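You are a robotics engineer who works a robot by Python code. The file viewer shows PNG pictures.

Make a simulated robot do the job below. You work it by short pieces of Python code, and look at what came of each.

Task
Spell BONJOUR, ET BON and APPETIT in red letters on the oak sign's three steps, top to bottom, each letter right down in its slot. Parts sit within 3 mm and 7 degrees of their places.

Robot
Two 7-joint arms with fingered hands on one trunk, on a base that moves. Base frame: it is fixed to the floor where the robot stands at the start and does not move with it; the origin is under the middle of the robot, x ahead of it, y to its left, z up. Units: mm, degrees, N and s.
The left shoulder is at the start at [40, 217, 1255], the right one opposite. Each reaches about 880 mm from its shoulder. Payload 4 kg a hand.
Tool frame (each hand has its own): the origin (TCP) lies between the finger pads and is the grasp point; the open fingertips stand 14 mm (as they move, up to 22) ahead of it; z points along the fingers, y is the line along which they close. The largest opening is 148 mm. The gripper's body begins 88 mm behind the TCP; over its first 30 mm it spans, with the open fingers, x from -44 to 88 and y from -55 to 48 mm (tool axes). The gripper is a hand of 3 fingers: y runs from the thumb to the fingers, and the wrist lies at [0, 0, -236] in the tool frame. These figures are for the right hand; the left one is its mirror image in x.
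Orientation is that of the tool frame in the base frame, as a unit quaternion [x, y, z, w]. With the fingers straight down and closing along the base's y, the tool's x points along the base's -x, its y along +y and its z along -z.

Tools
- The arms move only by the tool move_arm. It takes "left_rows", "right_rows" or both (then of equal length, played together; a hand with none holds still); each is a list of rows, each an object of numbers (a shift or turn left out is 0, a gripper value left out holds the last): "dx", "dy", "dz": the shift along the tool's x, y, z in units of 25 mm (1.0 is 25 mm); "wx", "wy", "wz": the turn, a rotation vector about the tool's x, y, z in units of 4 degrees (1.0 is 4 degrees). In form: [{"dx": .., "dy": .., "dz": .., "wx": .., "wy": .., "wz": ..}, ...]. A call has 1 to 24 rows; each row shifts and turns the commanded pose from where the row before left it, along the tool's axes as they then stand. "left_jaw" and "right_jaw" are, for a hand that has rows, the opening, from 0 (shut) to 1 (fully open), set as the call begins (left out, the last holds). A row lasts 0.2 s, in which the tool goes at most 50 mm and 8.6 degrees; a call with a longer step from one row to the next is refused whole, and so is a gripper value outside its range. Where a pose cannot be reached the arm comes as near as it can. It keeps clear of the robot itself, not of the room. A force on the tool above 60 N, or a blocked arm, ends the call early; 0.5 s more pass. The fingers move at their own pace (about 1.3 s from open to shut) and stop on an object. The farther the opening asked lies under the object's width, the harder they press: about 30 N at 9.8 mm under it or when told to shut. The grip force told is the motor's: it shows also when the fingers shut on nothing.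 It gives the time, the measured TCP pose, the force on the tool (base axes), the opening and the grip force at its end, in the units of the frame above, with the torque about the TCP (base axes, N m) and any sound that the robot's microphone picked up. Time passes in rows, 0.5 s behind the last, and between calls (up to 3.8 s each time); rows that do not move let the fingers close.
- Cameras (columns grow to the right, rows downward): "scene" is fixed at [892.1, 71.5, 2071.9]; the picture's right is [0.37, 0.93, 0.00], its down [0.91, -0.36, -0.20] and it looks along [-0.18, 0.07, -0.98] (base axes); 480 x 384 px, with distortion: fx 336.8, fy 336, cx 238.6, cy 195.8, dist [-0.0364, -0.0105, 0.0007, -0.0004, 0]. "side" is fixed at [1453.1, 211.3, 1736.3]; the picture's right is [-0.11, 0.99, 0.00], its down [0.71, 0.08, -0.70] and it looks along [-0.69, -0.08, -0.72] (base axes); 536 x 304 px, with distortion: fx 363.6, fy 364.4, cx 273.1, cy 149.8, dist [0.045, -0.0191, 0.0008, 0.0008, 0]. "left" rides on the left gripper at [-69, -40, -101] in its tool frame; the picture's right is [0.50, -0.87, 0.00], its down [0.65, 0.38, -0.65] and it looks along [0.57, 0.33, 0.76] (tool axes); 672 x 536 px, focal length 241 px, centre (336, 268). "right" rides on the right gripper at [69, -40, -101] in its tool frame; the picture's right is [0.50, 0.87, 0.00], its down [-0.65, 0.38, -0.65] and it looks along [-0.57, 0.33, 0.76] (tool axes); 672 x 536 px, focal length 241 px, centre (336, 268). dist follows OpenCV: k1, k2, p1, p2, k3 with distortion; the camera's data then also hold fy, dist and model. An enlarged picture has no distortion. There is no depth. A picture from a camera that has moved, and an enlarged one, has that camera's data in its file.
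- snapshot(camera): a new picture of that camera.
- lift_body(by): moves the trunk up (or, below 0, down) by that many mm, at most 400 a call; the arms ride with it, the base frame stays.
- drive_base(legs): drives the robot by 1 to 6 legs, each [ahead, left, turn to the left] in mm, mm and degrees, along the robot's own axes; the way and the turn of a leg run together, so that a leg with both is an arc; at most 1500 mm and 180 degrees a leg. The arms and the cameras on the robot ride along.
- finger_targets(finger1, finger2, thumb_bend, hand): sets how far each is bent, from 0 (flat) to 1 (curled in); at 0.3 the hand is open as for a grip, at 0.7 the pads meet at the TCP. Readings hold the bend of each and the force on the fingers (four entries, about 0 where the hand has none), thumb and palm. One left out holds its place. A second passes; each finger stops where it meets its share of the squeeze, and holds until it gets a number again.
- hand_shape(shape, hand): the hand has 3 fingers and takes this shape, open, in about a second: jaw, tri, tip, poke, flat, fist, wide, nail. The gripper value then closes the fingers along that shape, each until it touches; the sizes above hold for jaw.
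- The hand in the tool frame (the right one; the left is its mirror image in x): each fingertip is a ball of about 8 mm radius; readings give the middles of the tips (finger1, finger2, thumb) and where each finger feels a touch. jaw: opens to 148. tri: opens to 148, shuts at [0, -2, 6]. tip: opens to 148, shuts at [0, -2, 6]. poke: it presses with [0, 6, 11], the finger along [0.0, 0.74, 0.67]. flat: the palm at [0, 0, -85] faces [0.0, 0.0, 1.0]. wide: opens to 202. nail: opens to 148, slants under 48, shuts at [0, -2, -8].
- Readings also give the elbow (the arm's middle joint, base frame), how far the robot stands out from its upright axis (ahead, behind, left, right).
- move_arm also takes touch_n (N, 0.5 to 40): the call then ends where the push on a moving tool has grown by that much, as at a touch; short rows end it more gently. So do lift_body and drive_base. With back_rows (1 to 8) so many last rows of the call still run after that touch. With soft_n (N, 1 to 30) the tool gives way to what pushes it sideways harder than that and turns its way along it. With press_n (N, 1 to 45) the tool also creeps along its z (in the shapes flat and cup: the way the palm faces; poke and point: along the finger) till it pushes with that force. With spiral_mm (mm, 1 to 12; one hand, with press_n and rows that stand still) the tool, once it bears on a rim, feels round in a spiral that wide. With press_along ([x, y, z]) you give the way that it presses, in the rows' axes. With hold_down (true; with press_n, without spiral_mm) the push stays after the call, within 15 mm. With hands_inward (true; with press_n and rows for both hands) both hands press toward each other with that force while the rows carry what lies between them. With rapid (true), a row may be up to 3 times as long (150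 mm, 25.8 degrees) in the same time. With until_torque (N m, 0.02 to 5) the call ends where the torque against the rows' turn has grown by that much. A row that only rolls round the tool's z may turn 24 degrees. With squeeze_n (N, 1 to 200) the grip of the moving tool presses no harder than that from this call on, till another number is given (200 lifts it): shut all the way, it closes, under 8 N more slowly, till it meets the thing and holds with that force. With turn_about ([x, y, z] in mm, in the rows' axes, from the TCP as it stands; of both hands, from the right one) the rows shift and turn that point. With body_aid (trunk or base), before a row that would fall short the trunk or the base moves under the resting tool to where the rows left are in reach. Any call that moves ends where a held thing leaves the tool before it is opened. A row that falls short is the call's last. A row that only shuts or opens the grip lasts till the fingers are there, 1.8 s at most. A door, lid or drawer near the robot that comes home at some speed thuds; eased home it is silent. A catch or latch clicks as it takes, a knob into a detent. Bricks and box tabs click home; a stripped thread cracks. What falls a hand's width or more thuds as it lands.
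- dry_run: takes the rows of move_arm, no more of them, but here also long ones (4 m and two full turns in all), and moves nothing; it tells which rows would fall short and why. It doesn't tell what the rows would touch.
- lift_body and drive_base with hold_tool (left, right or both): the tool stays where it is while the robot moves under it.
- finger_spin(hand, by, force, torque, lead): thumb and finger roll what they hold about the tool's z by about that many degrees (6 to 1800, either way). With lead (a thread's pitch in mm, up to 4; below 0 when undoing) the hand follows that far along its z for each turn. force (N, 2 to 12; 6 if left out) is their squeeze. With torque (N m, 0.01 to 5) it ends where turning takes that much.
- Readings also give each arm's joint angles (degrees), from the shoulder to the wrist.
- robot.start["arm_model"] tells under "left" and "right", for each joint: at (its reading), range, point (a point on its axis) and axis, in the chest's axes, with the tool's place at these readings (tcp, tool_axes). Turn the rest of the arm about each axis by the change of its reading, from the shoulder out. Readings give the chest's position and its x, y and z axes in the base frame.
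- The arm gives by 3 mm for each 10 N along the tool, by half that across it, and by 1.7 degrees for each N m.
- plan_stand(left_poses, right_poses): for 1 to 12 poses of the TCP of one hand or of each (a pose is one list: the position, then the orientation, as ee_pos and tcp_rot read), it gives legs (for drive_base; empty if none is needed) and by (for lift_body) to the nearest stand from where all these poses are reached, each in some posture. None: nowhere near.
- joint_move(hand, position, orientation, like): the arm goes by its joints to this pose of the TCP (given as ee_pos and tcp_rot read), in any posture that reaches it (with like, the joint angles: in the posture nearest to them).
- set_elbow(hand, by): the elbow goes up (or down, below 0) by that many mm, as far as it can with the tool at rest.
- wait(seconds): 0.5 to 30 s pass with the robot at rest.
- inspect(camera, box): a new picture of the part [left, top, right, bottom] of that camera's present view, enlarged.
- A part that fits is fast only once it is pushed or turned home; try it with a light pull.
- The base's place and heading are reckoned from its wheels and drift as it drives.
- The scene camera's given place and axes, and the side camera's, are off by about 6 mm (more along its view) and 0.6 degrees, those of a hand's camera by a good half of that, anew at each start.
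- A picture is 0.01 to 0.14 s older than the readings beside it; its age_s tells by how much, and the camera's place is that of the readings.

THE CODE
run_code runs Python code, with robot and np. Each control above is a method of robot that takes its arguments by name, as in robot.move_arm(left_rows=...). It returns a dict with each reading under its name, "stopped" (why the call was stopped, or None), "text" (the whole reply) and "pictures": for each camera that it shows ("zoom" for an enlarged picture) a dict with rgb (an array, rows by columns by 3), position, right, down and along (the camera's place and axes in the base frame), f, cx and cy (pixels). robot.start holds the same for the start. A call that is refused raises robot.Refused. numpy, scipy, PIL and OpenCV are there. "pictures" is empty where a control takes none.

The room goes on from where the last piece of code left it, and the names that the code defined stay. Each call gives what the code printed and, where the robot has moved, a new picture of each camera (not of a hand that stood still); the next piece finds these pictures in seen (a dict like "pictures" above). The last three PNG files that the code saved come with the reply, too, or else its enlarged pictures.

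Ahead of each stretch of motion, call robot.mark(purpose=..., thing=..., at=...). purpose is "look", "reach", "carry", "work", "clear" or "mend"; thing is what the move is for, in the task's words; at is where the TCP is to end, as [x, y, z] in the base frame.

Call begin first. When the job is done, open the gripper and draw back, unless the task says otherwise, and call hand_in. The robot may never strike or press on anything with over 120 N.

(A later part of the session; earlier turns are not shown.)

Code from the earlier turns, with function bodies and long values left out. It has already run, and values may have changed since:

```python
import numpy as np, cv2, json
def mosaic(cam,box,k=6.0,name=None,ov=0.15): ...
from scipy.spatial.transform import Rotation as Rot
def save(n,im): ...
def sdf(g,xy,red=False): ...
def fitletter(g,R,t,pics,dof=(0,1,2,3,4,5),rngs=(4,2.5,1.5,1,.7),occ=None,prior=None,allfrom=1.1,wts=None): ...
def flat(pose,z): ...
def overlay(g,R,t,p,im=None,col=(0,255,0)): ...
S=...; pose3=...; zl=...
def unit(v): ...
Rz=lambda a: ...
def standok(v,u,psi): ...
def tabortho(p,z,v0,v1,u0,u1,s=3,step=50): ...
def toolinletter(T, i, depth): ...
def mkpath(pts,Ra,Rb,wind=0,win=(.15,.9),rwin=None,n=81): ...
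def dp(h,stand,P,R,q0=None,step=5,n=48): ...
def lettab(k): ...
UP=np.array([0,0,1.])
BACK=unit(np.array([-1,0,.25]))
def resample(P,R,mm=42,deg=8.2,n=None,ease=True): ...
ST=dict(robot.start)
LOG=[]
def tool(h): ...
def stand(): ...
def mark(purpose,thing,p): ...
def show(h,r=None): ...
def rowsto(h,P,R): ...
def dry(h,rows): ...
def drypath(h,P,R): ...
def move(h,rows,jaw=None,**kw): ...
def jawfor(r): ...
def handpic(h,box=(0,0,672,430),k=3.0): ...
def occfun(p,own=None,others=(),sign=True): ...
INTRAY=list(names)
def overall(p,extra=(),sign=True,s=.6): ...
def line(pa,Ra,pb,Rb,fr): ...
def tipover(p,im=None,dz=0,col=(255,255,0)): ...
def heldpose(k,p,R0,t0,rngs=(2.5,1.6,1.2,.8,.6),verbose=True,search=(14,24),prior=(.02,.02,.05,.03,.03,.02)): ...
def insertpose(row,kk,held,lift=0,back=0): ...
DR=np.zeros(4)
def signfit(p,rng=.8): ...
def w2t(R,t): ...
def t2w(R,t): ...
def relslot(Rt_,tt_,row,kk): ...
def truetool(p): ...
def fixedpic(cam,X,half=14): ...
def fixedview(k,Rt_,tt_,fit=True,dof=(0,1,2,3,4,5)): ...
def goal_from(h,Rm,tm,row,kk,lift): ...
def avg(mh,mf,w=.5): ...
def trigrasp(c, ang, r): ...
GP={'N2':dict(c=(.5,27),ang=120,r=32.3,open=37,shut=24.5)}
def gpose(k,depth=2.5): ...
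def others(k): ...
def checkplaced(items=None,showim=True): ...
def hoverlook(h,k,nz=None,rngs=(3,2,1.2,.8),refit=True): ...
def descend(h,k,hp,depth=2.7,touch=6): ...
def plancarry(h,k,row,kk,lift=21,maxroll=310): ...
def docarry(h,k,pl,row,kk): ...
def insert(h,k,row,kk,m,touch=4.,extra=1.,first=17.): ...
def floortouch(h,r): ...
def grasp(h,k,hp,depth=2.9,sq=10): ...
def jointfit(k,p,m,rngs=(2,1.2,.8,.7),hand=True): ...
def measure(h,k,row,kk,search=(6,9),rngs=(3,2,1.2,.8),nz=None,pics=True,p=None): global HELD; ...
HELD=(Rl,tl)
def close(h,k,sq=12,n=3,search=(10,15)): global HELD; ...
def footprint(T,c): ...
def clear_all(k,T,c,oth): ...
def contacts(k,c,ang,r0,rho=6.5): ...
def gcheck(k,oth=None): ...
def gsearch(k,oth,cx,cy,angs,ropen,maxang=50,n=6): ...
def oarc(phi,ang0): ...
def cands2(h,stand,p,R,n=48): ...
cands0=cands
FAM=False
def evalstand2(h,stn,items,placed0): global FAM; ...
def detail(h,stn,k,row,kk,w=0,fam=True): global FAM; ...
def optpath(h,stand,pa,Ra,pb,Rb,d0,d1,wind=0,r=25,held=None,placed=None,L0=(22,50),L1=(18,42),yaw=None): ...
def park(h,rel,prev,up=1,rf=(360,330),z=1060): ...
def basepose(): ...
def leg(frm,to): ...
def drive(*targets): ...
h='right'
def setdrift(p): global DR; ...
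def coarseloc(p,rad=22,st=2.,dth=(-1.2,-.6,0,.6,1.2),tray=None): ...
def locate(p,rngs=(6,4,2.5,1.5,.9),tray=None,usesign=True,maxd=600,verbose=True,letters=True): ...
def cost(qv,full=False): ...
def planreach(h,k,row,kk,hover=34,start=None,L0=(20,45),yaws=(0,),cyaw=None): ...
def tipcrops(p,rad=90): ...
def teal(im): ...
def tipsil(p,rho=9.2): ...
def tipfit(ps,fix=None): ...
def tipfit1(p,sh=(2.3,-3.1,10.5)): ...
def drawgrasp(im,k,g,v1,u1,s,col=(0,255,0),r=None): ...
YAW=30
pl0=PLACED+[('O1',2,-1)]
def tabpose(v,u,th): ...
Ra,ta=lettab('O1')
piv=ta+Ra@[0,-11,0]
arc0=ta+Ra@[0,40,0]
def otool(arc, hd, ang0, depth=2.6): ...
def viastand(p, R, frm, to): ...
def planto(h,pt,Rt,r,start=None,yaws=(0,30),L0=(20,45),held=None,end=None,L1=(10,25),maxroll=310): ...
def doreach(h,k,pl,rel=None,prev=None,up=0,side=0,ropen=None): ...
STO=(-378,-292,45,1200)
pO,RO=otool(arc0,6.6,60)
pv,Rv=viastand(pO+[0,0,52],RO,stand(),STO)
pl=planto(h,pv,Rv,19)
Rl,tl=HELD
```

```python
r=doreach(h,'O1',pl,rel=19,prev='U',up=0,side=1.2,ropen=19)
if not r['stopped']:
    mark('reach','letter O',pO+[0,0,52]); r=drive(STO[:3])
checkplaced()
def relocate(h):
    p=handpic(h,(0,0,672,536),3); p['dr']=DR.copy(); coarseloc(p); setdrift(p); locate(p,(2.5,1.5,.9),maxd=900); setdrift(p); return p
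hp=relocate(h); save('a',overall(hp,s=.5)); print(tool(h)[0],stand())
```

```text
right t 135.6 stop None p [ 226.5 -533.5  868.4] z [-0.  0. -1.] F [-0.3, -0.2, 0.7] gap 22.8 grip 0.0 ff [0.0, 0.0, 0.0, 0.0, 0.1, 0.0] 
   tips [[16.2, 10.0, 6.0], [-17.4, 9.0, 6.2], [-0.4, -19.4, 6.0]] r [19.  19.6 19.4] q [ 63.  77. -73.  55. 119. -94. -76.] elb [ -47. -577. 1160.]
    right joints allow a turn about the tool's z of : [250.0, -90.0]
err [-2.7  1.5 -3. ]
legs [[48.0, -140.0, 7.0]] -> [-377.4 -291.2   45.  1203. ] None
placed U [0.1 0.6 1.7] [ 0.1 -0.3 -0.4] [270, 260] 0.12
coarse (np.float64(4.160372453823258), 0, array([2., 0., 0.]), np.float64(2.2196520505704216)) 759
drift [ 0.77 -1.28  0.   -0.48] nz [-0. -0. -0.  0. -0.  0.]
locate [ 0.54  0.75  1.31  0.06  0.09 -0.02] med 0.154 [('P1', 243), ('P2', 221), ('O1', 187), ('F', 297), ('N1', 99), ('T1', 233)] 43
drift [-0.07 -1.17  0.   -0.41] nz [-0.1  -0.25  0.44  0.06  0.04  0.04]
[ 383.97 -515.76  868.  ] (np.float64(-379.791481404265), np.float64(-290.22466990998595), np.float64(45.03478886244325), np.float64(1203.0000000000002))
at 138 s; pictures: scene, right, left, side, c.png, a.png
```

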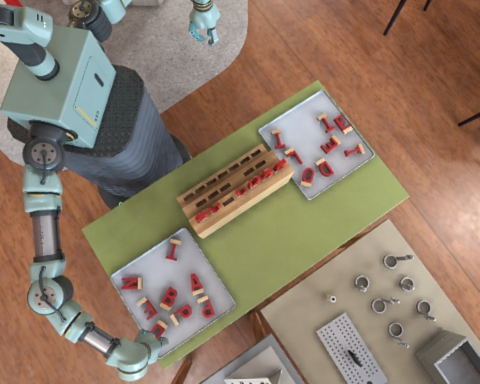

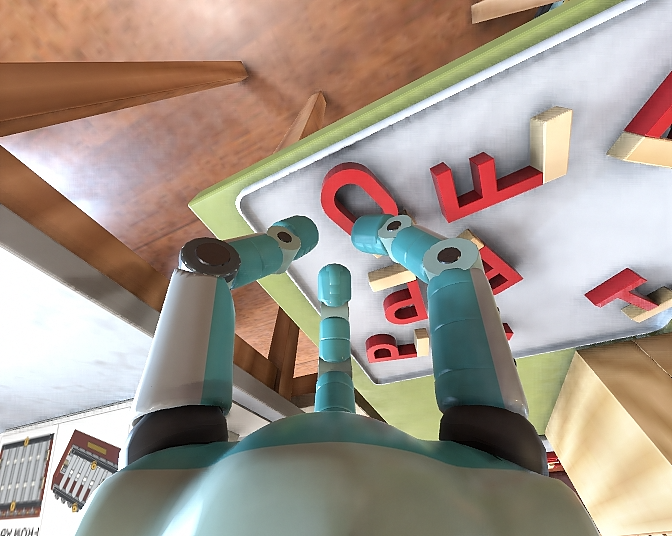

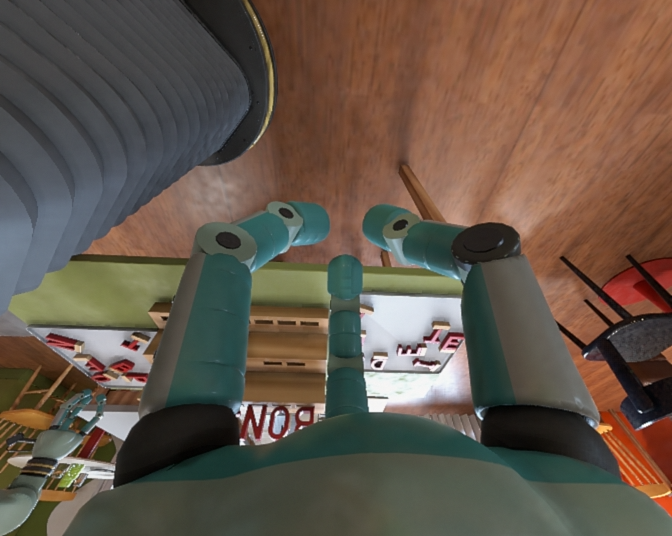

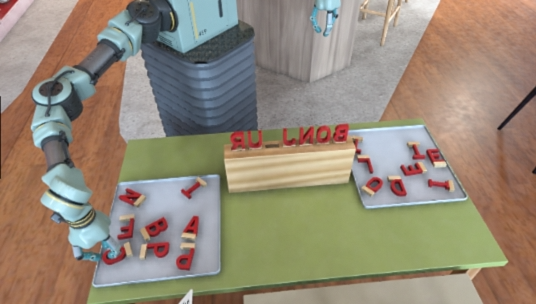

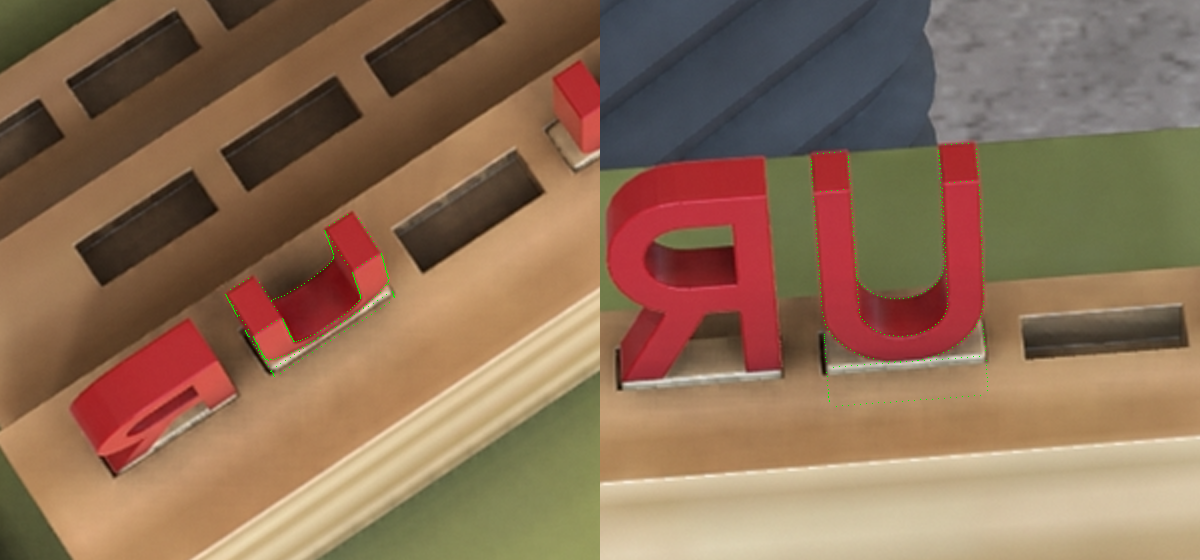

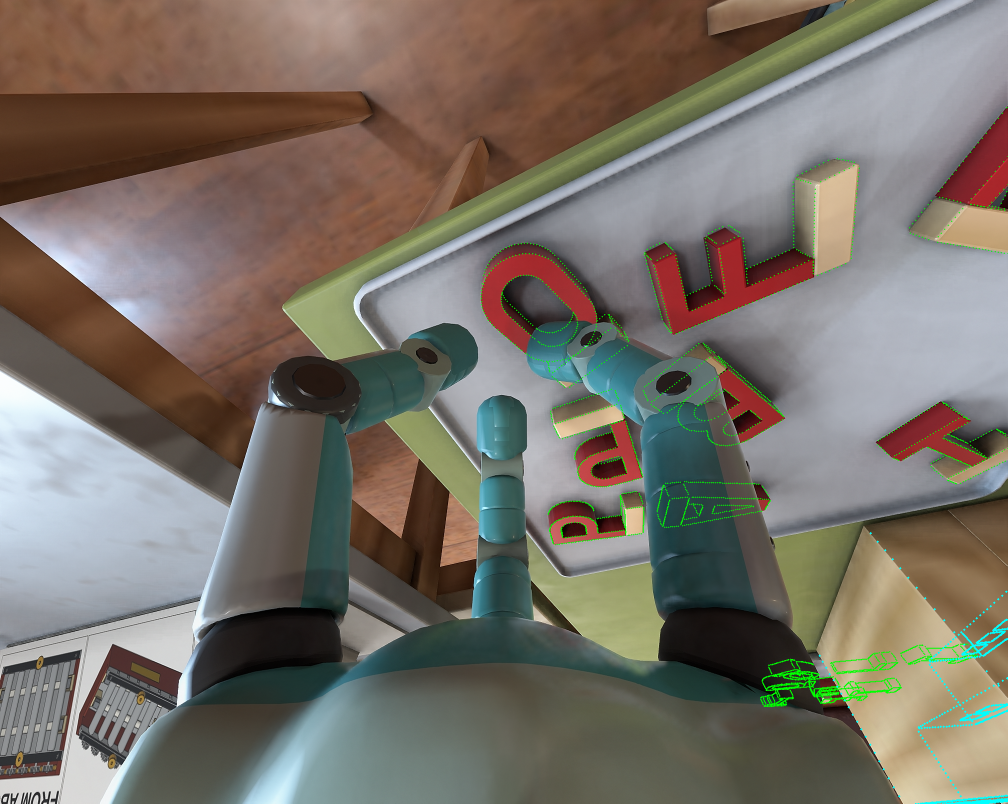

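```python
oth=[(o_,flat(pose3[o_],zl)) for o_ in INTRAY]
R_,t_,inf=fitletter('O',*flat(pose3['O1'],zl),[hp],dof=(0,1,5),rngs=(2,1.2,.8),occ=occfun(hp,'O1',oth),prior=[.3]*6); print(inf['n'],inf['x'].round(2),inf['med'])
pose3['O1']=np.array([t_[0],t_[1],np.degrees(np.arctan2(R_[1,0],R_[0,0]))])
Ra,ta=lettab('O1'); piv=ta+Ra@[0,-11,0]; arc0=ta+Ra@[0,40,0]; hd0=np.degrees(np.arctan2(Ra[1,1],Ra[0,1])); print(arc0,piv,hd0)
ims=[]
for z in (zl,zl-13.5):
    im=tabortho(hp,z,320,460,-570,-430,s=4,step=10)
    g_=oarc(-78,60); g_.update(c=(-20.2*np.sin(np.radians(78)),40+20.2*np.cos(np.radians(78))-1),open=19); drawgrasp(im,'O1',g_,460,-430,4); ims.append(im)
save('a',np.hstack(ims)); GP['O1']=g_; gcheck('O1')
```

```text
[194] [-0.04  0.03  0.02] 0.06927997787942006
[ 371.01 -520.6   816.83] [ 352.21 -473.19  816.83] -68.36777746821613
O1 open tips [[-25.6, 61.3], [-1.2, 39.2], [-32.5, 29.1]] own [ 5.4 -0.1  4.5] tray [ 5.6 19.8 38.3] contacts [[-23.0, 53.0, 10.0, 42.0], [-5.0, 40.0, 16.0, 6.0], [-26.0, 36.0, 10.0, 48.0]]
at 138 s; pictures: a.png
```

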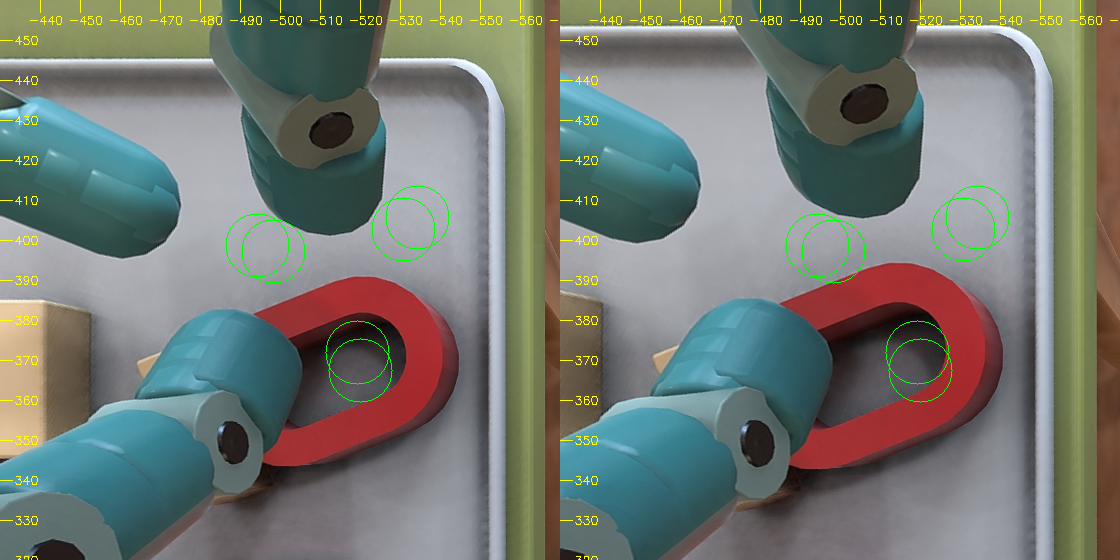

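```python
def descend(h,k,hp,depth=2.7,touch=6,tight=True):
    pt,Rt=gpose(k,depth); Ra,ta=lettab(k); pg,Rg=ta+Ra@pt,Ra@Rt; tp,tR=truetool(hp); p0,R0=tool(h); M=Rg@tR.T
    pr,Rr=p0+(pg-tp),M@R0; mark('reach','letter '+k[0],pr); d=p0[2]-pr[2]
    if tight:
        P,R=line(p0,R0,pr+[0,0,16],Rr,[.35,.75,1] if d>40 else [.6,1]); r=move(h,rowsto(h,P,R)); e=tool(h)[0]-P[-1]; print('err above',e.round(1))
        p1,R1=tool(h); P=np.array([pr+[0,0,z] for z in(14,11,7,3,1,0)]); r=move(h,rowsto(h,P,[Rr]*len(P)),touch_n=touch)
    else:
        P,R=line(p0,R0,pr+[0,0,d*.72],Rr,[.6,1]); zs=[z for z in(d*.72-5*np.arange(1,12)) if z>5]+[3,1,0]
        r=move(h,rowsto(h,np.vstack([P,[pr+[0,0,z] for z in zs]]),np.concatenate([R,[Rr]*len(zs)])),touch_n=touch)
    show(h,r); print('err',(tool(h)[0]-pr).round(1)); return r
GP['O1']=dict(c=(-20.1,43.4),ang=-15,r=14.6,open=19.2,shut=8); gcheck('O1')
r=descend(h,'O1',hp,2.9)
```

```text
O1 open tips [[-25.1, 61.9], [-1.6, 38.4], [-33.7, 29.8]] own [5.4 0.3 5.7] tray [ 4.6 20.9 36.6] contacts [[-23.0, 53.0, 10.0, 44.0], [-5.0, 39.0, 16.0, 12.0], [-26.0, 37.0, 9.0, 45.0]]
err above [-1.4  1.5  0.8]
right t 140.4 stop None p [ 392.  -516.   821.8] z [ 0. -0. -1.] F [0.4, -0.2, 4.3] gap 22.9 grip 0.0 ff [4.6, 0.0, 0.1, 0.0, 0.0, 0.1] 
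   tips [[14.7, 10.0, 6.0], [-17.4, 9.0, 6.2], [-0.4, -19.4, 6.0]] r [17.8 19.6 19.4] q [ 58.  72. -72.  45. 118. -88. -84.] elb [ 127. -571. 1134.]
    right_touch : [[23.4, 12.3, 4.3], None, None]
    right joints allow a turn about the tool's z of : [260.0, -90.0]
err [1.1 0.3 1.5]
at 140 s; pictures: scene, right, side
```

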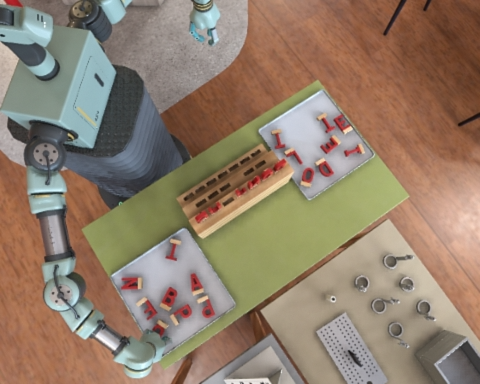

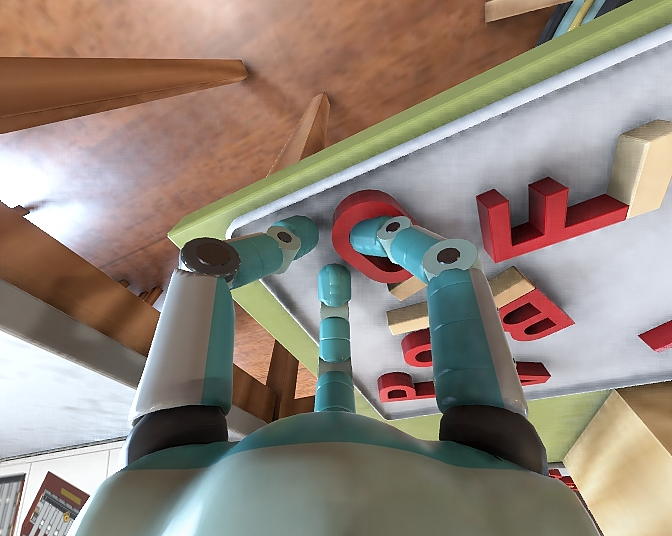

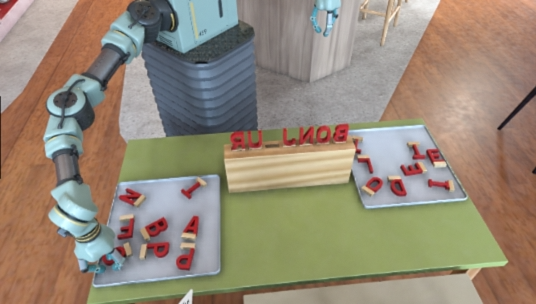

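```python
hp=handpic(h); hp['dr']=DR.copy(); locate(hp,(3,2,1.2,.8))
R_,t_,inf=fitletter('O',*flat(pose3['O1'],zl),[hp],dof=(0,1,5),rngs=(3,2,1.2,.8),occ=occfun(hp,'O1',oth),prior=[.1]*6); print(inf['n'],inf['x'].round(2),inf['med'])
tp,tR=truetool(hp); print('true',tp,'read',tool(h)[0]); Rt_,tt_=w2t(R_,t_)
print('tips in letter',((hp['tips']@tR.T+tp-tt_)@Rt_).round(1),'tcp',((tp-tt_)@Rt_).round(1),'touch',((tR@ST['right_touch'][0]+tp-tt_)@Rt_).round(1))
im=tipover(hp); overlay('O',R_,t_,hp,im); save('a',im[480:1000,750:1400])
```

```text
locate [ 2.59 -3.17 -0.12 -0.21 -0.43  0.31] med 0.143 [('P1', 193), ('P2', 130), ('O1', 152), ('B1', 96), ('F', 210)] 0
[149] [ 0.01 -0.    1.55] 0.07953647397131769
true [ 389.68 -517.31  820.1 ] read [ 392.01 -516.04  821.8 ]
tips in letter [[ -1.7  37.8  -2.8]
 [-33.2  31.7  -2.9]
 [-22.9  63.2  -2.7]] tcp [-18.2  44.3   3.3] touch [ 7.3 37.5 -1.1]
at 140 s; pictures: a.png
```

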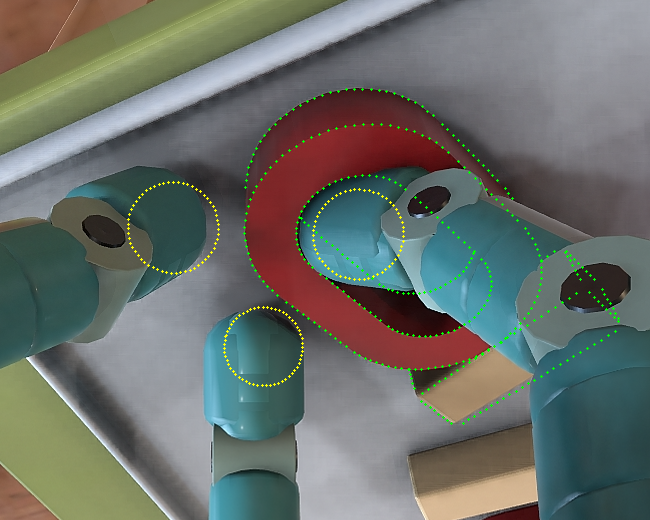

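```python
p0,R0=tool(h); off=p0-tp; f0=tp+tR@np.r_[unit(hp['tips'][0][:2])*19.2,0]; f1=np.array([392.5,-496.5,f0[2]+1.5])
hdn=np.degrees(np.arctan2(*(tp-f0)[1::-1])); print(f0,hdn)
s=np.array([.06,.2,.38,.58,.78,.93,1]); F=f0+np.outer(s,f1-f0); F[:,2]=f1[2]; n_=np.array([(f1-f0)[1],-(f1-f0)[0],0]); F+=np.outer(4*s*(1-s),unit(n_)*1.5)
da=(-33-hdn)*np.clip((s-.06)/.94,0,1)**1.15
P=np.array([F[i]+Rz(da[i])@np.r_[(tp-f0)[:2],0]+off for i in range(len(s))]); R=np.array([Rz(a)@R0 for a in da])
for i in range(len(s)):
    T=(P[i]-off)+(np.c_[unit(hp['tips'][:,:2])*23.7,np.zeros(3)])@R[i].T; print(F[i].round(1),da[i].round(),'rim',(T[:,1].min()-8+548).round(1),(445-8-T[:,0].max()).round(1))
rows=rowsto(h,P,R); print(dry(h,rows))
mark('work','letter O',P[-1]); r=move(h,rows,touch_n=8); show(h,r); print('err',(tool(h)[0]-P[-1]).round(1))
```

```text
[ 370.49 -517.91  820.03] 1.798490026920571
[ 372.  -516.9  821.5] -0.0 rim 5.0 31.3
[ 375.6 -514.3  821.5] -4.0 rim 5.3 29.1
[ 379.8 -510.8  821.5] -10.0 rim 5.5 24.2
[ 384.3 -506.5  821.5] -18.0 rim 6.0 17.9
[ 388.4 -501.9  821.5] -26.0 rim 7.1 12.5
[ 391.2 -498.3  821.5] -32.0 rim 8.5 9.1
[ 392.5 -496.5  821.5] -35.0 rim 9.4 7.7
None
right t 143.2 stop None p [ 411.9 -506.9  819.9] z [ 0. -0. -1.] F [0.6, -0.1, -0.3] gap 22.5 grip 0.1 ff [0.2, 0.0, 0.0, 0.0, 0.1, 0.1] 
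   tips [[16.0, 9.6, 6.2], [-17.4, 9.0, 6.2], [-0.4, -19.4, 6.0]] r [18.7 19.6 19.4] q [ 62.  66. -72.  34. 117. -90. -54.] elb [ 138. -530. 1126.]
    right joints allow a turn about the tool's z of : [230.0, -120.0]
err [ 1.  -1.2 -3.3]
at 143 s; pictures: scene, right, side
```

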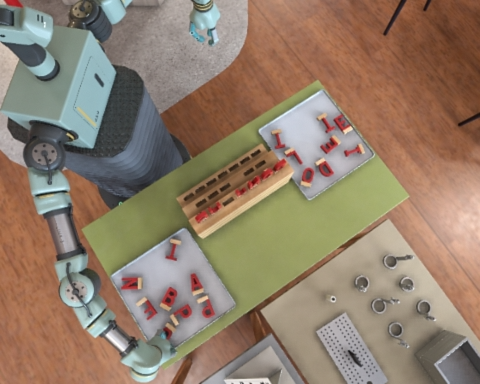

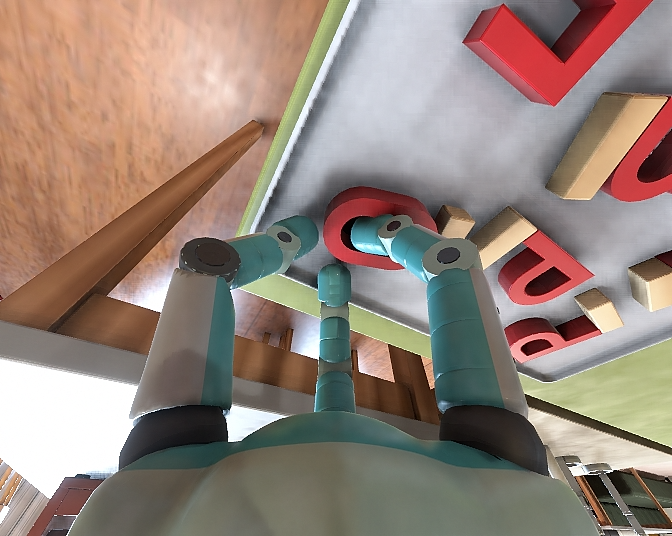

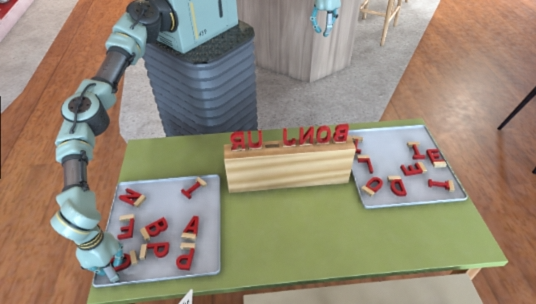

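```python
def findflat(k,p,guess,sxy=12,sth=30):
    best=(-1,); oth=[(o_,flat(pose3[o_],zl)) for o_ in INTRAY if o_!=k]; oc=occfun(p,k,oth)
    for g0 in guess:
        try: R_,t_,inf=fitletter(k[0],*flat(g0,zl),[p],dof=(0,1,5),rngs=(6,4,3,2,1.2,.8),occ=oc,prior=[.05]*6)
        except Exception as e: continue
        sc_=sum(inf['n'])*np.exp(-3*inf['med'])
        if sc_>best[0]: best=(sc_,R_,t_,inf)
    _,R_,t_,inf=best; print(inf['n'],round(inf['med'],2)); return np.array([t_[0],t_[1],np.degrees(np.arctan2(R_[1,0],R_[0,0]))])
def report(k,p):
    tp,tR=truetool(p); Rt_,tt_=lettab(k); print(k,'at',tt_.round(1),'heading',np.degrees(np.arctan2(Rt_[1,1],Rt_[0,1])).round(1),'tips in letter',((p['tips']@tR.T+tp-tt_)@Rt_).round(1).tolist(),'tcp',((tp-tt_)@Rt_).round(1))
INTRAY.remove('O1'); hp=handpic(h); hp['dr']=DR.copy(); locate(hp,(4,3,2,1.2,.8)); INTRAY.append('O1')
gs=[]
for hd in(-65,-58,-50,-42,-35):
    for y in(34,40):
        e=Rz(hd)@[1,0,0]; o_=np.array([391,-499,0])-y*e; gs.append(tabpose(o_[0],o_[1],hd-90))
pose3['O1']=findflat('O1',hp,gs); report('O1',hp); save('a',overall(hp,s=.6))
```

```text
locate [-2.59  2.14  1.26  0.63  0.32  0.09] med 0.139 [('P1', 114), ('A', 63), ('P2', 208), ('B1', 163), ('F', 127)] 0
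[160] 0.12
O1 at [ 382.7 -464.9  816.8] heading -71.6 tips in letter [[-3.5, 36.8, -3.5], [-35.3, 46.9, -3.7], [-10.9, 69.3, -3.3]] tcp [-16.1  50.6   2.6]
at 143 s; pictures: a.png
```

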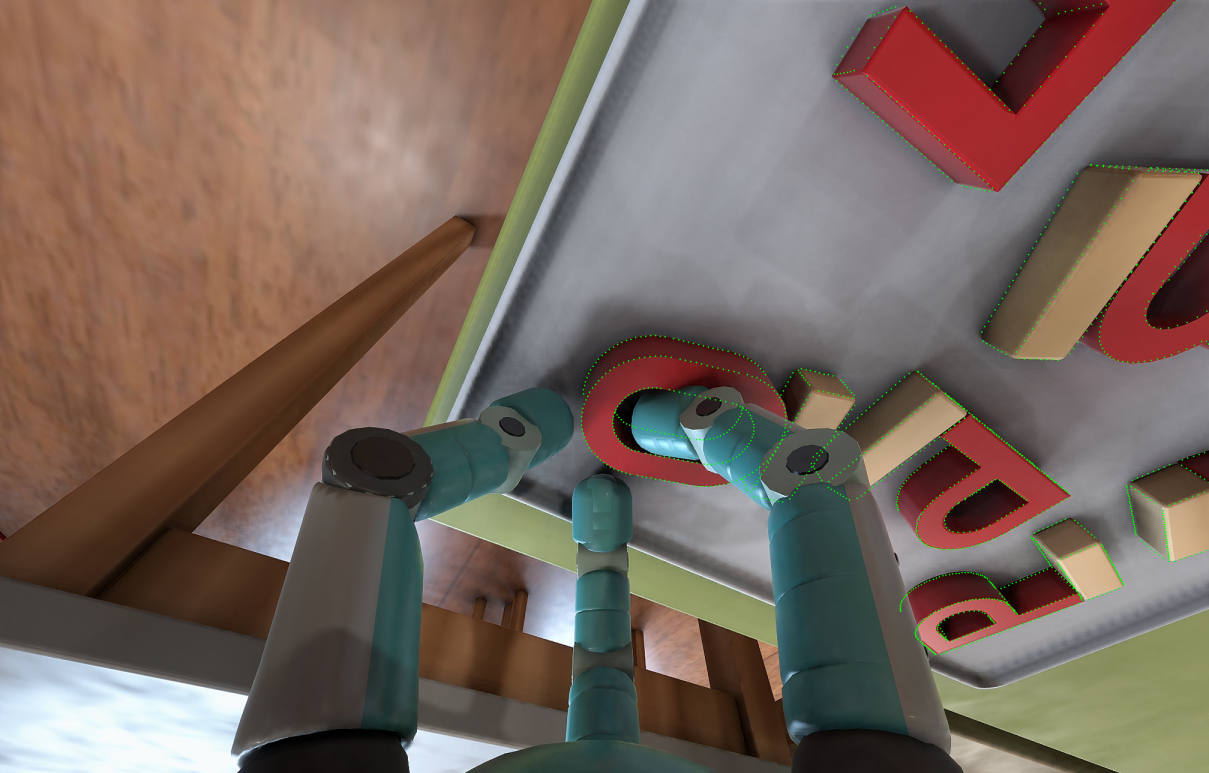

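```python
tp,tR=truetool(hp); p0,R0=tool(h); off=p0-tp; Ra,ta=lettab('O1'); GP['O1']=dict(c=(0,56.9),ang=60,r=14.6,open=19.2,shut=8)
pt,Rt=gpose('O1',2.7); pg,Rg=ta+Ra@pt,Ra@Rt; w=Rot.from_matrix(Rg@tR.T).as_rotvec(); print(np.degrees(w))
ft=np.r_[unit(hp['tips'][0][:2])*19.2,0]; f0,f1=tp+tR@ft,pg+Rg@ft
s=np.array([.08,.26,.46,.66,.84,.96,1]); P=[];R=[]
for a in s:
    M=Rot.from_rotvec(w*a).as_matrix(); P.append(f0+(f1-f0)*min(1,a*1.5)-M@tR@ft+off); R.append(M@R0)
    T=(P[-1]-off)+np.c_[unit(hp['tips'][:,:2])*19.2,np.zeros(3)]@(M@tR).T; print((sdf('O',((T-ta)@Ra)[:,:2])-8).round(1),'rim',(T[:,1].min()-8+548).round(1))
P=np.array(P); rows=rowsto(h,P,R); d_=dry(h,rows); print(d_)
if d_ is None:
    mark('reach','letter O',P[-1]); r=move(h,rows,touch_n=8); show(h,r); print('err',(tool(h)[0]-P[-1]).round(1))
    if not r['stopped']: r=close(h,'O1',12)
```

```text
[ -0.08  -0.48 -43.46]
[0.3 7.2 2.9] rim 11.8
[1.1 6.  2.7] rim 9.3
[1.9 5.  2.8] rim 7.2
[2.8 4.2 3.3] rim 5.9
[2.8 3.9 3.4] rim 5.9
[2.8 3.7 3.4] rim 6.3
[2.8 3.6 3.4] rim 6.5
None
Traceback (most recent call last):
  File "code124", line 10, in <module>
    mark('reach','letter O',P[-1]); r=move(h,rows,touch_n=8); show(h,r); print('err',(tool(h)[0]-P[-1]).round(1))
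                                      ~~~~^^^^^^^^^^^^^^^^^^
  File "code34", line 36, in move
    r=upd(robot.move_arm(**a,**kw)); LOG.append((h,r.get('text'))); return r
          ~~~~~~~~~~~~~~^^^^^^^^^^
Refused: row 3 steps farther than a row can; nothing moved
at 143 s; pictures: scene, side
```

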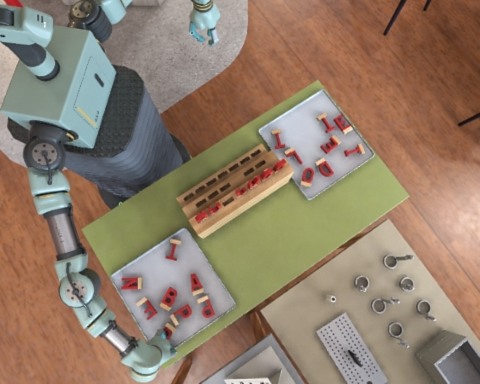

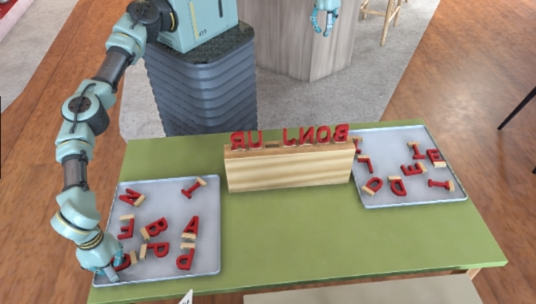

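```python
s=np.array([.08,.25,.43,.61,.79,.93,1]); P=[];R=[]
for a in s:
    M=Rot.from_rotvec(w*a).as_matrix(); P.append(f0+(f1-f0)*min(1,a*1.5)-M@tR@ft+off); R.append(M@R0)
P=np.array(P); rows=rowsto(h,P,R)
mark('reach','letter O',P[-1]); r=move(h,rows,touch_n=8); show(h,r); print('err',(tool(h)[0]-P[-1]).round(1))
if not r['stopped']: r=close(h,'O1',12)
```

```text
right t 145.4 stop None p [ 397.1 -518.2  820.5] z [ 0.01 -0.01 -1.  ] F [0.2, 0.6, 0.0] gap 22.5 grip 0.2 ff [0.0, 0.1, 0.1, 0.0, 0.1, 0.0] 
   tips [[16.0, 9.6, 6.2], [-17.4, 9.0, 6.2], [-0.4, -19.4, 6.0]] r [18.7 19.6 19.4] q [ 62.  71. -80.  43. 121. -86.  -8.] elb [ 129. -558. 1139.]
    right joints allow a turn about the tool's z of : [180.0, -160.0]
err [-1.5 -0.2  0.5]
right t 146.9 stop None p [ 397.2 -518.3  820.7] z [ 0. -0. -1.] F [-0.8, 0.3, -0.4] gap 11.7 grip 12.0 ff [13.5, 8.6, 0.0, 0.1, 7.0, 0.0] 
   tips [[11.1, 6.5, 6.6], [-8.6, 1.1, 4.1], [-0.5, -11.1, 4.0]] r [12.9  8.7 11.1] q [ 62.  71. -80.  43. 121. -86.  -8.] elb [ 129. -558. 1139.]
    left_mean force : [0.23, -0.01, -0.01]
    right_mean force : [0.13, 0.25, 0.05]
    right_touch : [[5.2, 5.5, 6.0], [-3.5, 3.3, 5.0], [3.4, -6.0, 3.9]]
    right joints allow a turn about the tool's z of : [180.0, -160.0]
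held n [159] med 0.07 tips in letter [[1.6, 43.8, -5.8], [-4.3, 63.4, -3.7], [10.4, 63.1, -3.8]] sdf [6.9 3.9 5.4] turn [ 1.4 -0.9 -2.2]
touch in letter [[-0.7, 49.3, -5.3], [-3.4, 57.9, -4.5], [8.1, 57.0, -3.6]]
at 147 s; pictures: scene, right, side, b.png
```

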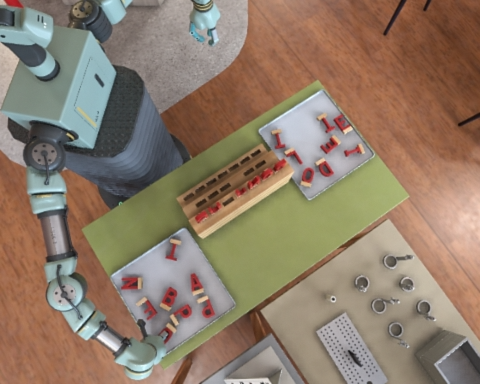

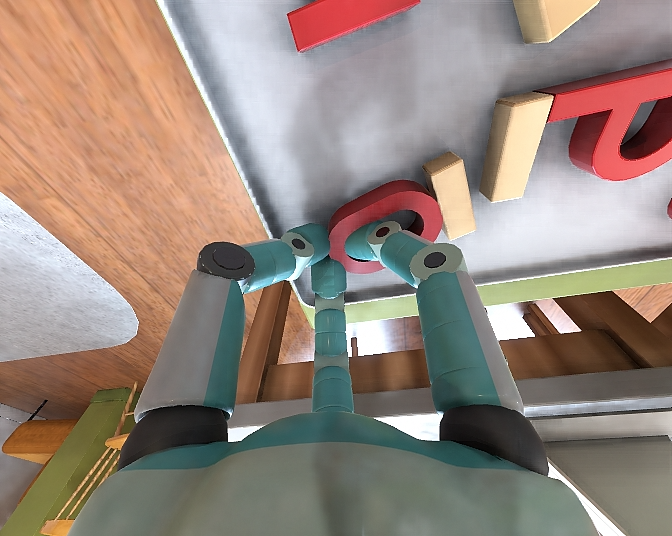

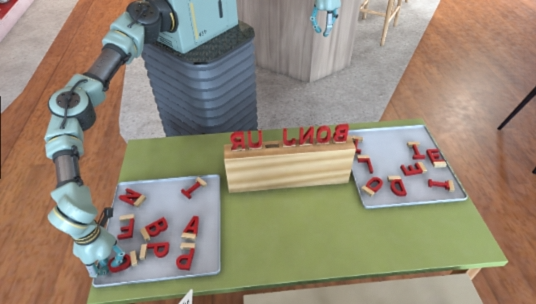

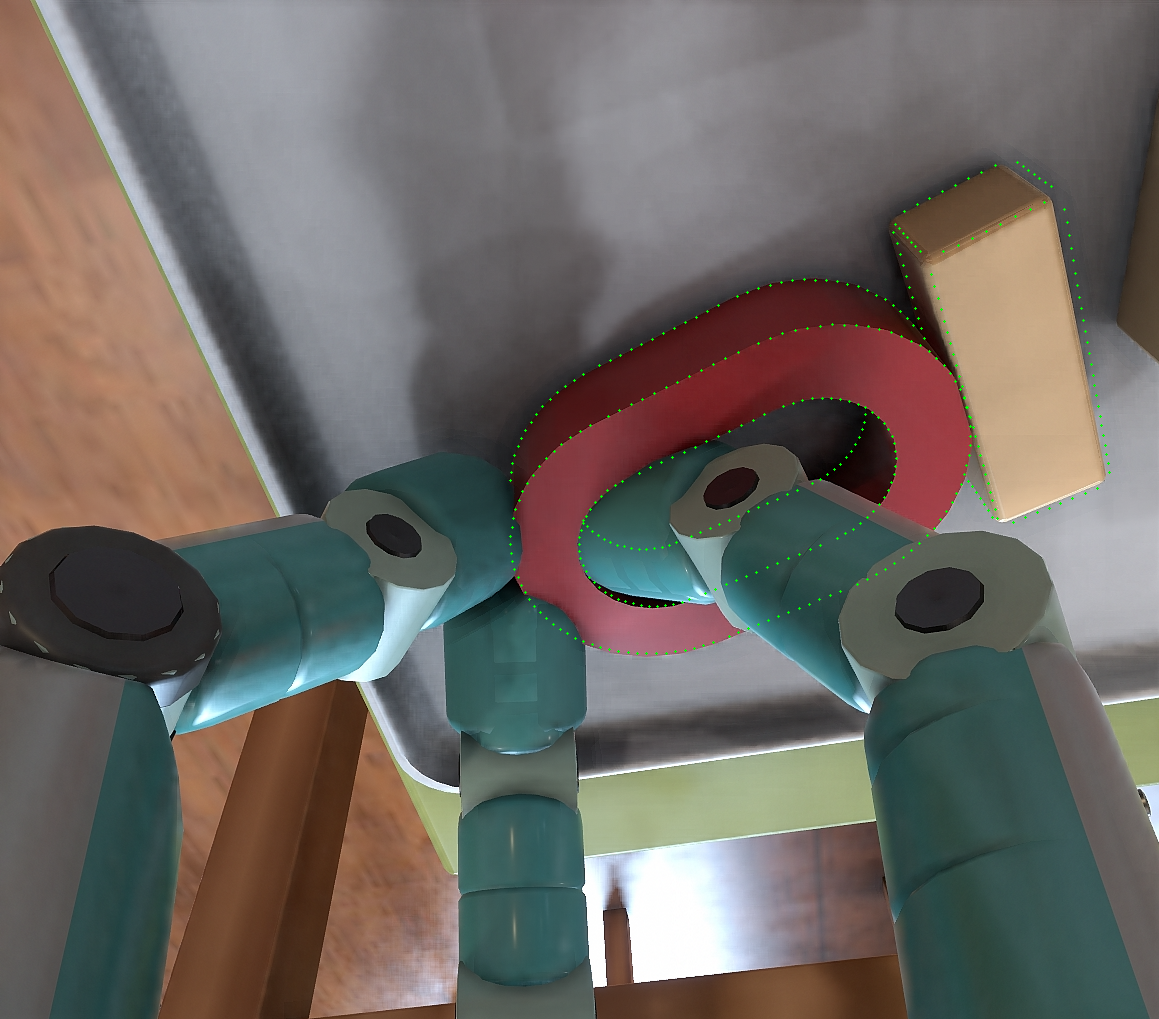

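```python
def evalcarry(h,stn,p0,R0,row,kk,held,r=14,lift=23,L0=(22,50),yaws=None,q0=None):
    global FAM
    Rl,tl=held; pb,Rb=insertpose(row,kk,held,lift=lift); r1=mkpath([p0,pb],R0,Rb,0,n=2)[2]; out=[]
    for w in(-1,0,1):
        if abs(r1+360*w)>300: continue
        for yw in (yaws or (YAW,)):
            pl=optpath(h,stn,p0,R0,pb,Rb,UP,BACK,w,r=r,held=(-Rl.T@tl,Rl.T),L0=L0,yaw=yw); FAM=q0 is None; d=dp(h,stn,pl['P'],pl['R'],q0=q0,step=10); FAM=False
            if d: out.append((d['cost'],'yaw %d roll %d m %d j %d'%(yw,pl['roll'],d['m'],d['jump']),d['q'][-1].round().tolist()))
    print(stn,min(out) if out else None)
p0,R0=tool(h); q0=np.array(ST[h+'_joint angles'])
for stn in [(-520,-245,45,1203),(-520,-240,42,1203),(-510,-240,42,1203),(-515,-230,40,1203),(-520,-260,48,1203)]:
    pv,Rv=viastand(p0+[0,0,55],R0,stn,stand()); evalcarry(h,stn,pv,Rv,2,-1,HELD,L0=(5,15),q0=q0); evalstand2('right',stn,[('B1',1,-.5),('N1',1,-2.5)],pl0)
```

```text
(-520, -245, 45, 1203) (np.float64(4130.734270633116), 'yaw 30 roll -74 m 19 j 16', [42.0, 30.0, -52.0, 109.0, 6.0, -129.0, -5.0])
(-520, -245, 45, 1203) B1: m11 j25 roll-240 q7 101>-50 | N1: m19 j40 roll-122 q7 -1>-45
(-520, -240, 42, 1203) (np.float64(4284.104923713987), 'yaw 30 roll -77 m 19 j 17', [44.0, 27.0, -54.0, 107.0, 5.0, -126.0, -7.0])
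(-520, -240, 42, 1203) B1: - | N1: m16 j32 roll-122 q7 -4>-47
(-510, -240, 42, 1203) (np.float64(4163.075095971213), 'yaw 30 roll -77 m 19 j 16', [44.0, 27.0, -55.0, 109.0, 7.0, -129.0, -5.0])
(-510, -240, 42, 1203) B1: m12 j24 roll-240 q7 102>-50 | N1: m2 j319 roll237 q7 -2>-45
(-515, -230, 40, 1203) (np.float64(4049.355722740745), 'yaw 30 roll -79 m 19 j 16', [44.0, 26.0, -55.0, 108.0, 5.0, -126.0, -7.0])
(-515, -230, 40, 1203) B1: - | N1: m0 j29 roll-122 q7 -7>-48
(-520, -260, 48, 1203) (np.float64(4228.291855550223), 'yaw 30 roll -71 m 19 j 16', [41.0, 31.0, -50.0, 109.0, 7.0, -131.0, -4.0])
(-520, -260, 48, 1203) B1: m9 j24 roll-240 q7 106>-48 | N1: m15 j41 roll-122 q7 -7>-54
at 147 s; pictures: none, as the robot has not moved
```

```python
INTRAY.remove('O1'); p0,R0=tool(h); mark('carry','letter O',insertpose(2,-1,HELD,lift=2)[0])
r=move(h,rowsto(h,np.array([p0+[0,0,z] for z in(5,16,33,48,55)]),[R0]*5)); show(h,r)
if not r['stopped']: r=drive((-514,-246,45.5))
hp=relocate(h); Rl,tl,im=heldpose('O1',hp,*HELD,search=(4,6)); HELD=(Rl,tl); save('a',overall(hp,s=.5))
pl=plancarry(h,'O1',2,-1,lift=23)
```

```text
right t 148.4 stop None p [ 396.7 -518.   876. ] z [ 0.   -0.01 -1.  ] F [-0.1, -0.1, 0.4] gap 11.1 grip 11.8 ff [13.8, 7.4, 0.1, 0.1, 7.7, 0.0] 
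   tips [[13.9, 5.9, 7.3], [-7.5, 5.0, 3.8], [0.5, -10.0, 3.7]] r [15.1  9.  10. ] q [ 69.  75. -78.  50. 120. -95.  -1.] elb [ 124. -577. 1163.]
    right_touch : [[9.3, 4.6, 6.3], [-2.5, 5.2, 5.9], [3.9, -6.0, 5.2]]
    right joints allow a turn about the tool's z of : [170.0, -170.0]
legs [[-61.0, 128.0, 0.0]] -> [-514.8 -240.5   45.5 1201.9] stopped in leg 1: the held thing left the tool; the commanded pose is now the measured one
coarse (np.float64(4.7732751489144505), 0, array([ 0., -2.,  0.]), np.float64(1.6548053791406394)) 412
drift [-0.07  0.83  0.   -0.41] nz [ 0.  0. -0. -0. -0.  0.]
locate [ 1.04 -1.05  0.59 -0.1  -0.28  0.12] med 0.142 [('P1', 82), ('A', 285), ('P2', 85), ('B1', 177), ('F', 135), ('N1', 288)] 0
drift [ 0.97  5.57  0.   -0.69] nz [ 0.24 -0.89  0.74 -0.1  -0.1  -0.09]
held n [112] med 0.14 tips in letter [[42.5, 56.3, 26.9], [39.5, 67.0, 28.5], [50.9, 63.9, 26.1]] sdf [25.5 27.8 36.3] turn [-2.8 -9.4 14.7]
carry roll -69 len 534 m 16 jump 20 viol 2 [ 13.  16. -17. 127. -26. -85. -38.] dry: None
at 151 s; pictures: scene, right, left, side, a.png
```

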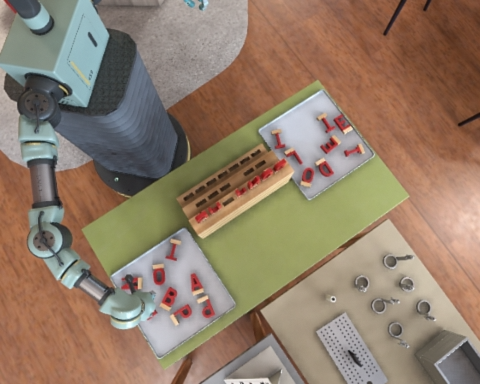

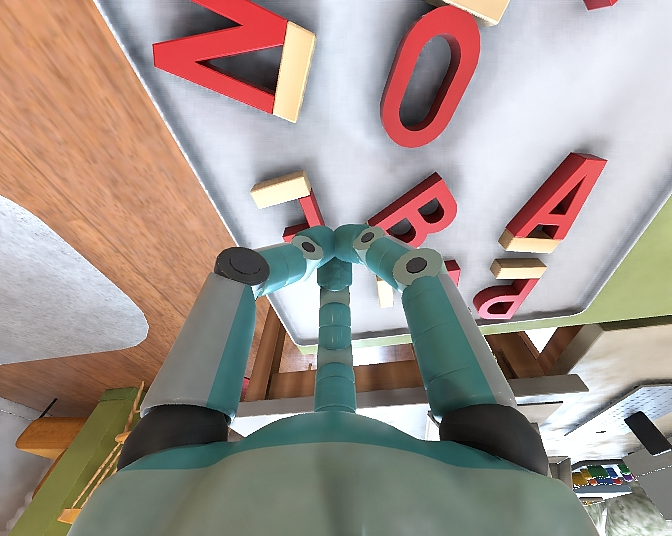

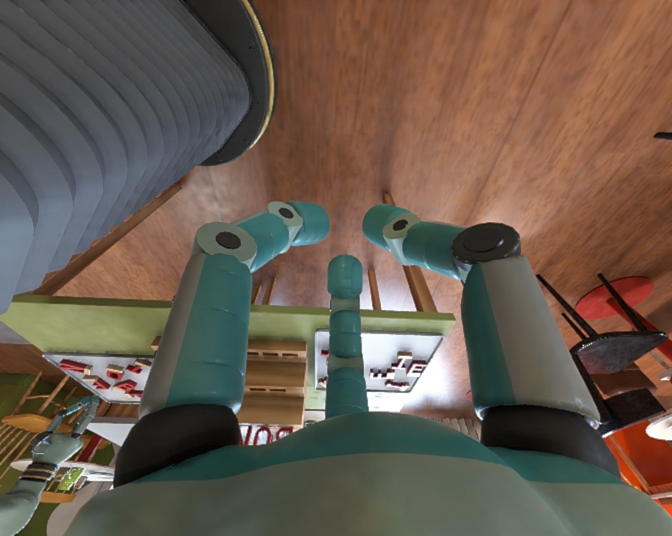

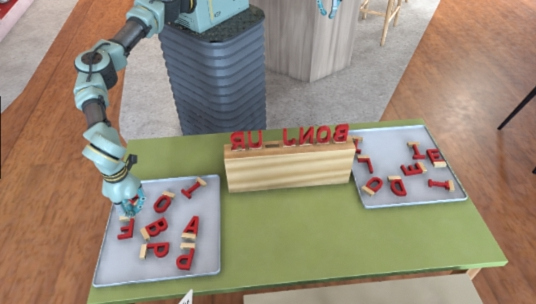

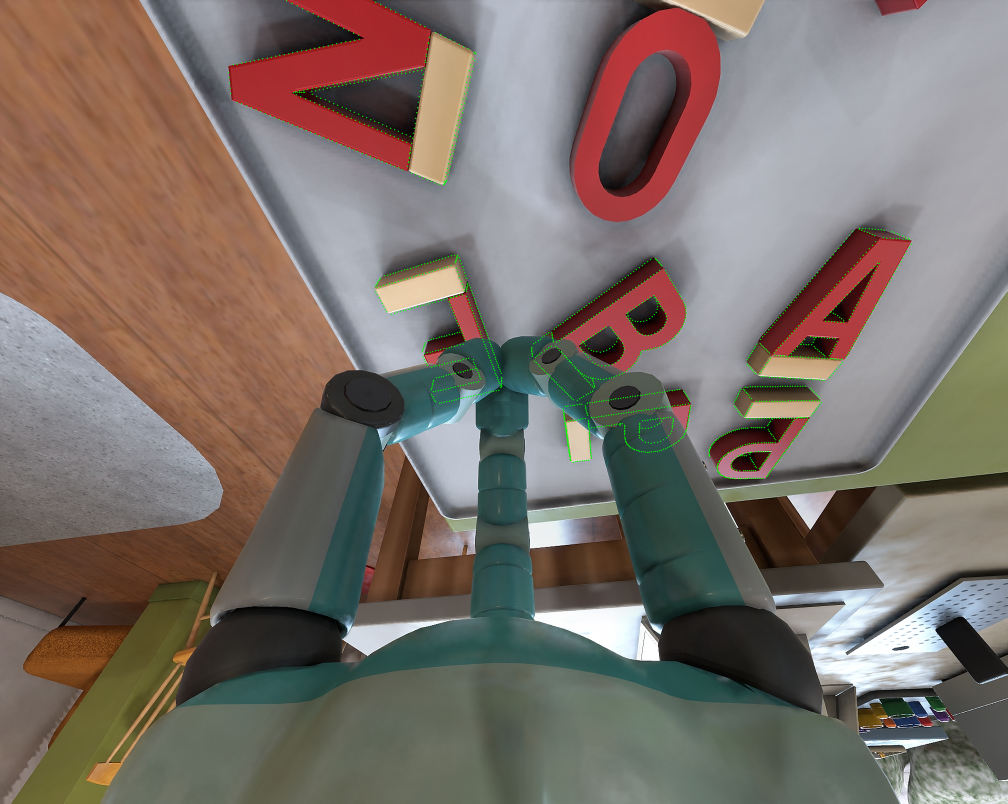

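```python
print(LOG[-1][1][:300]); print(ST.get('text')[:600])
sc=mosaic('scene',(95,215,250,370),k=6,ov=.08); sc['cam']='scene'
im=tabortho(sc,zl,100,460,-570,-210,s=2.5); save('a',im)
print(tool(h)[0],stand())
```

```text
t: 148.4
left_ee_pos: [141.9, 258.2, 1060.1]
left_tcp_rot: [0.922, 0.387, -0.001, -0.001]
left_wrist_force: [-0.4, -1.0, -0.3]
left_torque: [0.0, -0.01, 0.0]
left_finger_gap: 20.6
left_gripper_force: 0.1
left_shape: tri
left_bend: [0.64, 0.65, 0.65]
left_finger forces: [0.1, 0.0, 0.0, 0.0, 0.0, 0.0]
t: 151.0
left_ee_pos: [-5.2, 274.1, 1060.7]
left_tcp_rot: [0.92, 0.392, 0.0, 0.0]
left_wrist_force: [0.7, 0.6, -0.5]
left_torque: [-0.01, -0.01, 0.02]
left_finger_gap: 20.6
left_gripper_force: 0.0
left_shape: tri
left_bend: [0.64, 0.65, 0.65]
left_finger forces: [0.0, 0.0, 0.0, 0.0, 0.1, 0.0]
left_fingertips: [[-15.8, 8.6, 6.4], [14.8, 9.2, 5.8], [0.4, -18.3, 6.1]]
left_joint angles: [93.4, 68.8, -73.7, 126.3, 151.3, -132.4, 5.8]
left_elbow: [-274.2, 246.2, 1221.7]
right_ee_pos: [897.8, -250.3, 875.0]
right_tcp_rot: [0.247, 0.969, -0.001, 0.003]
right_wrist_force: [0.2, -0.8, -0.3]
right_torqu
[ 264.5  -460.85  875.  ] (np.float64(-513.3682199432294), np.float64(-234.3578868259011), np.float64(45.2434004622456), np.float64(1201.9))
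at 151 s; pictures: a.png
```

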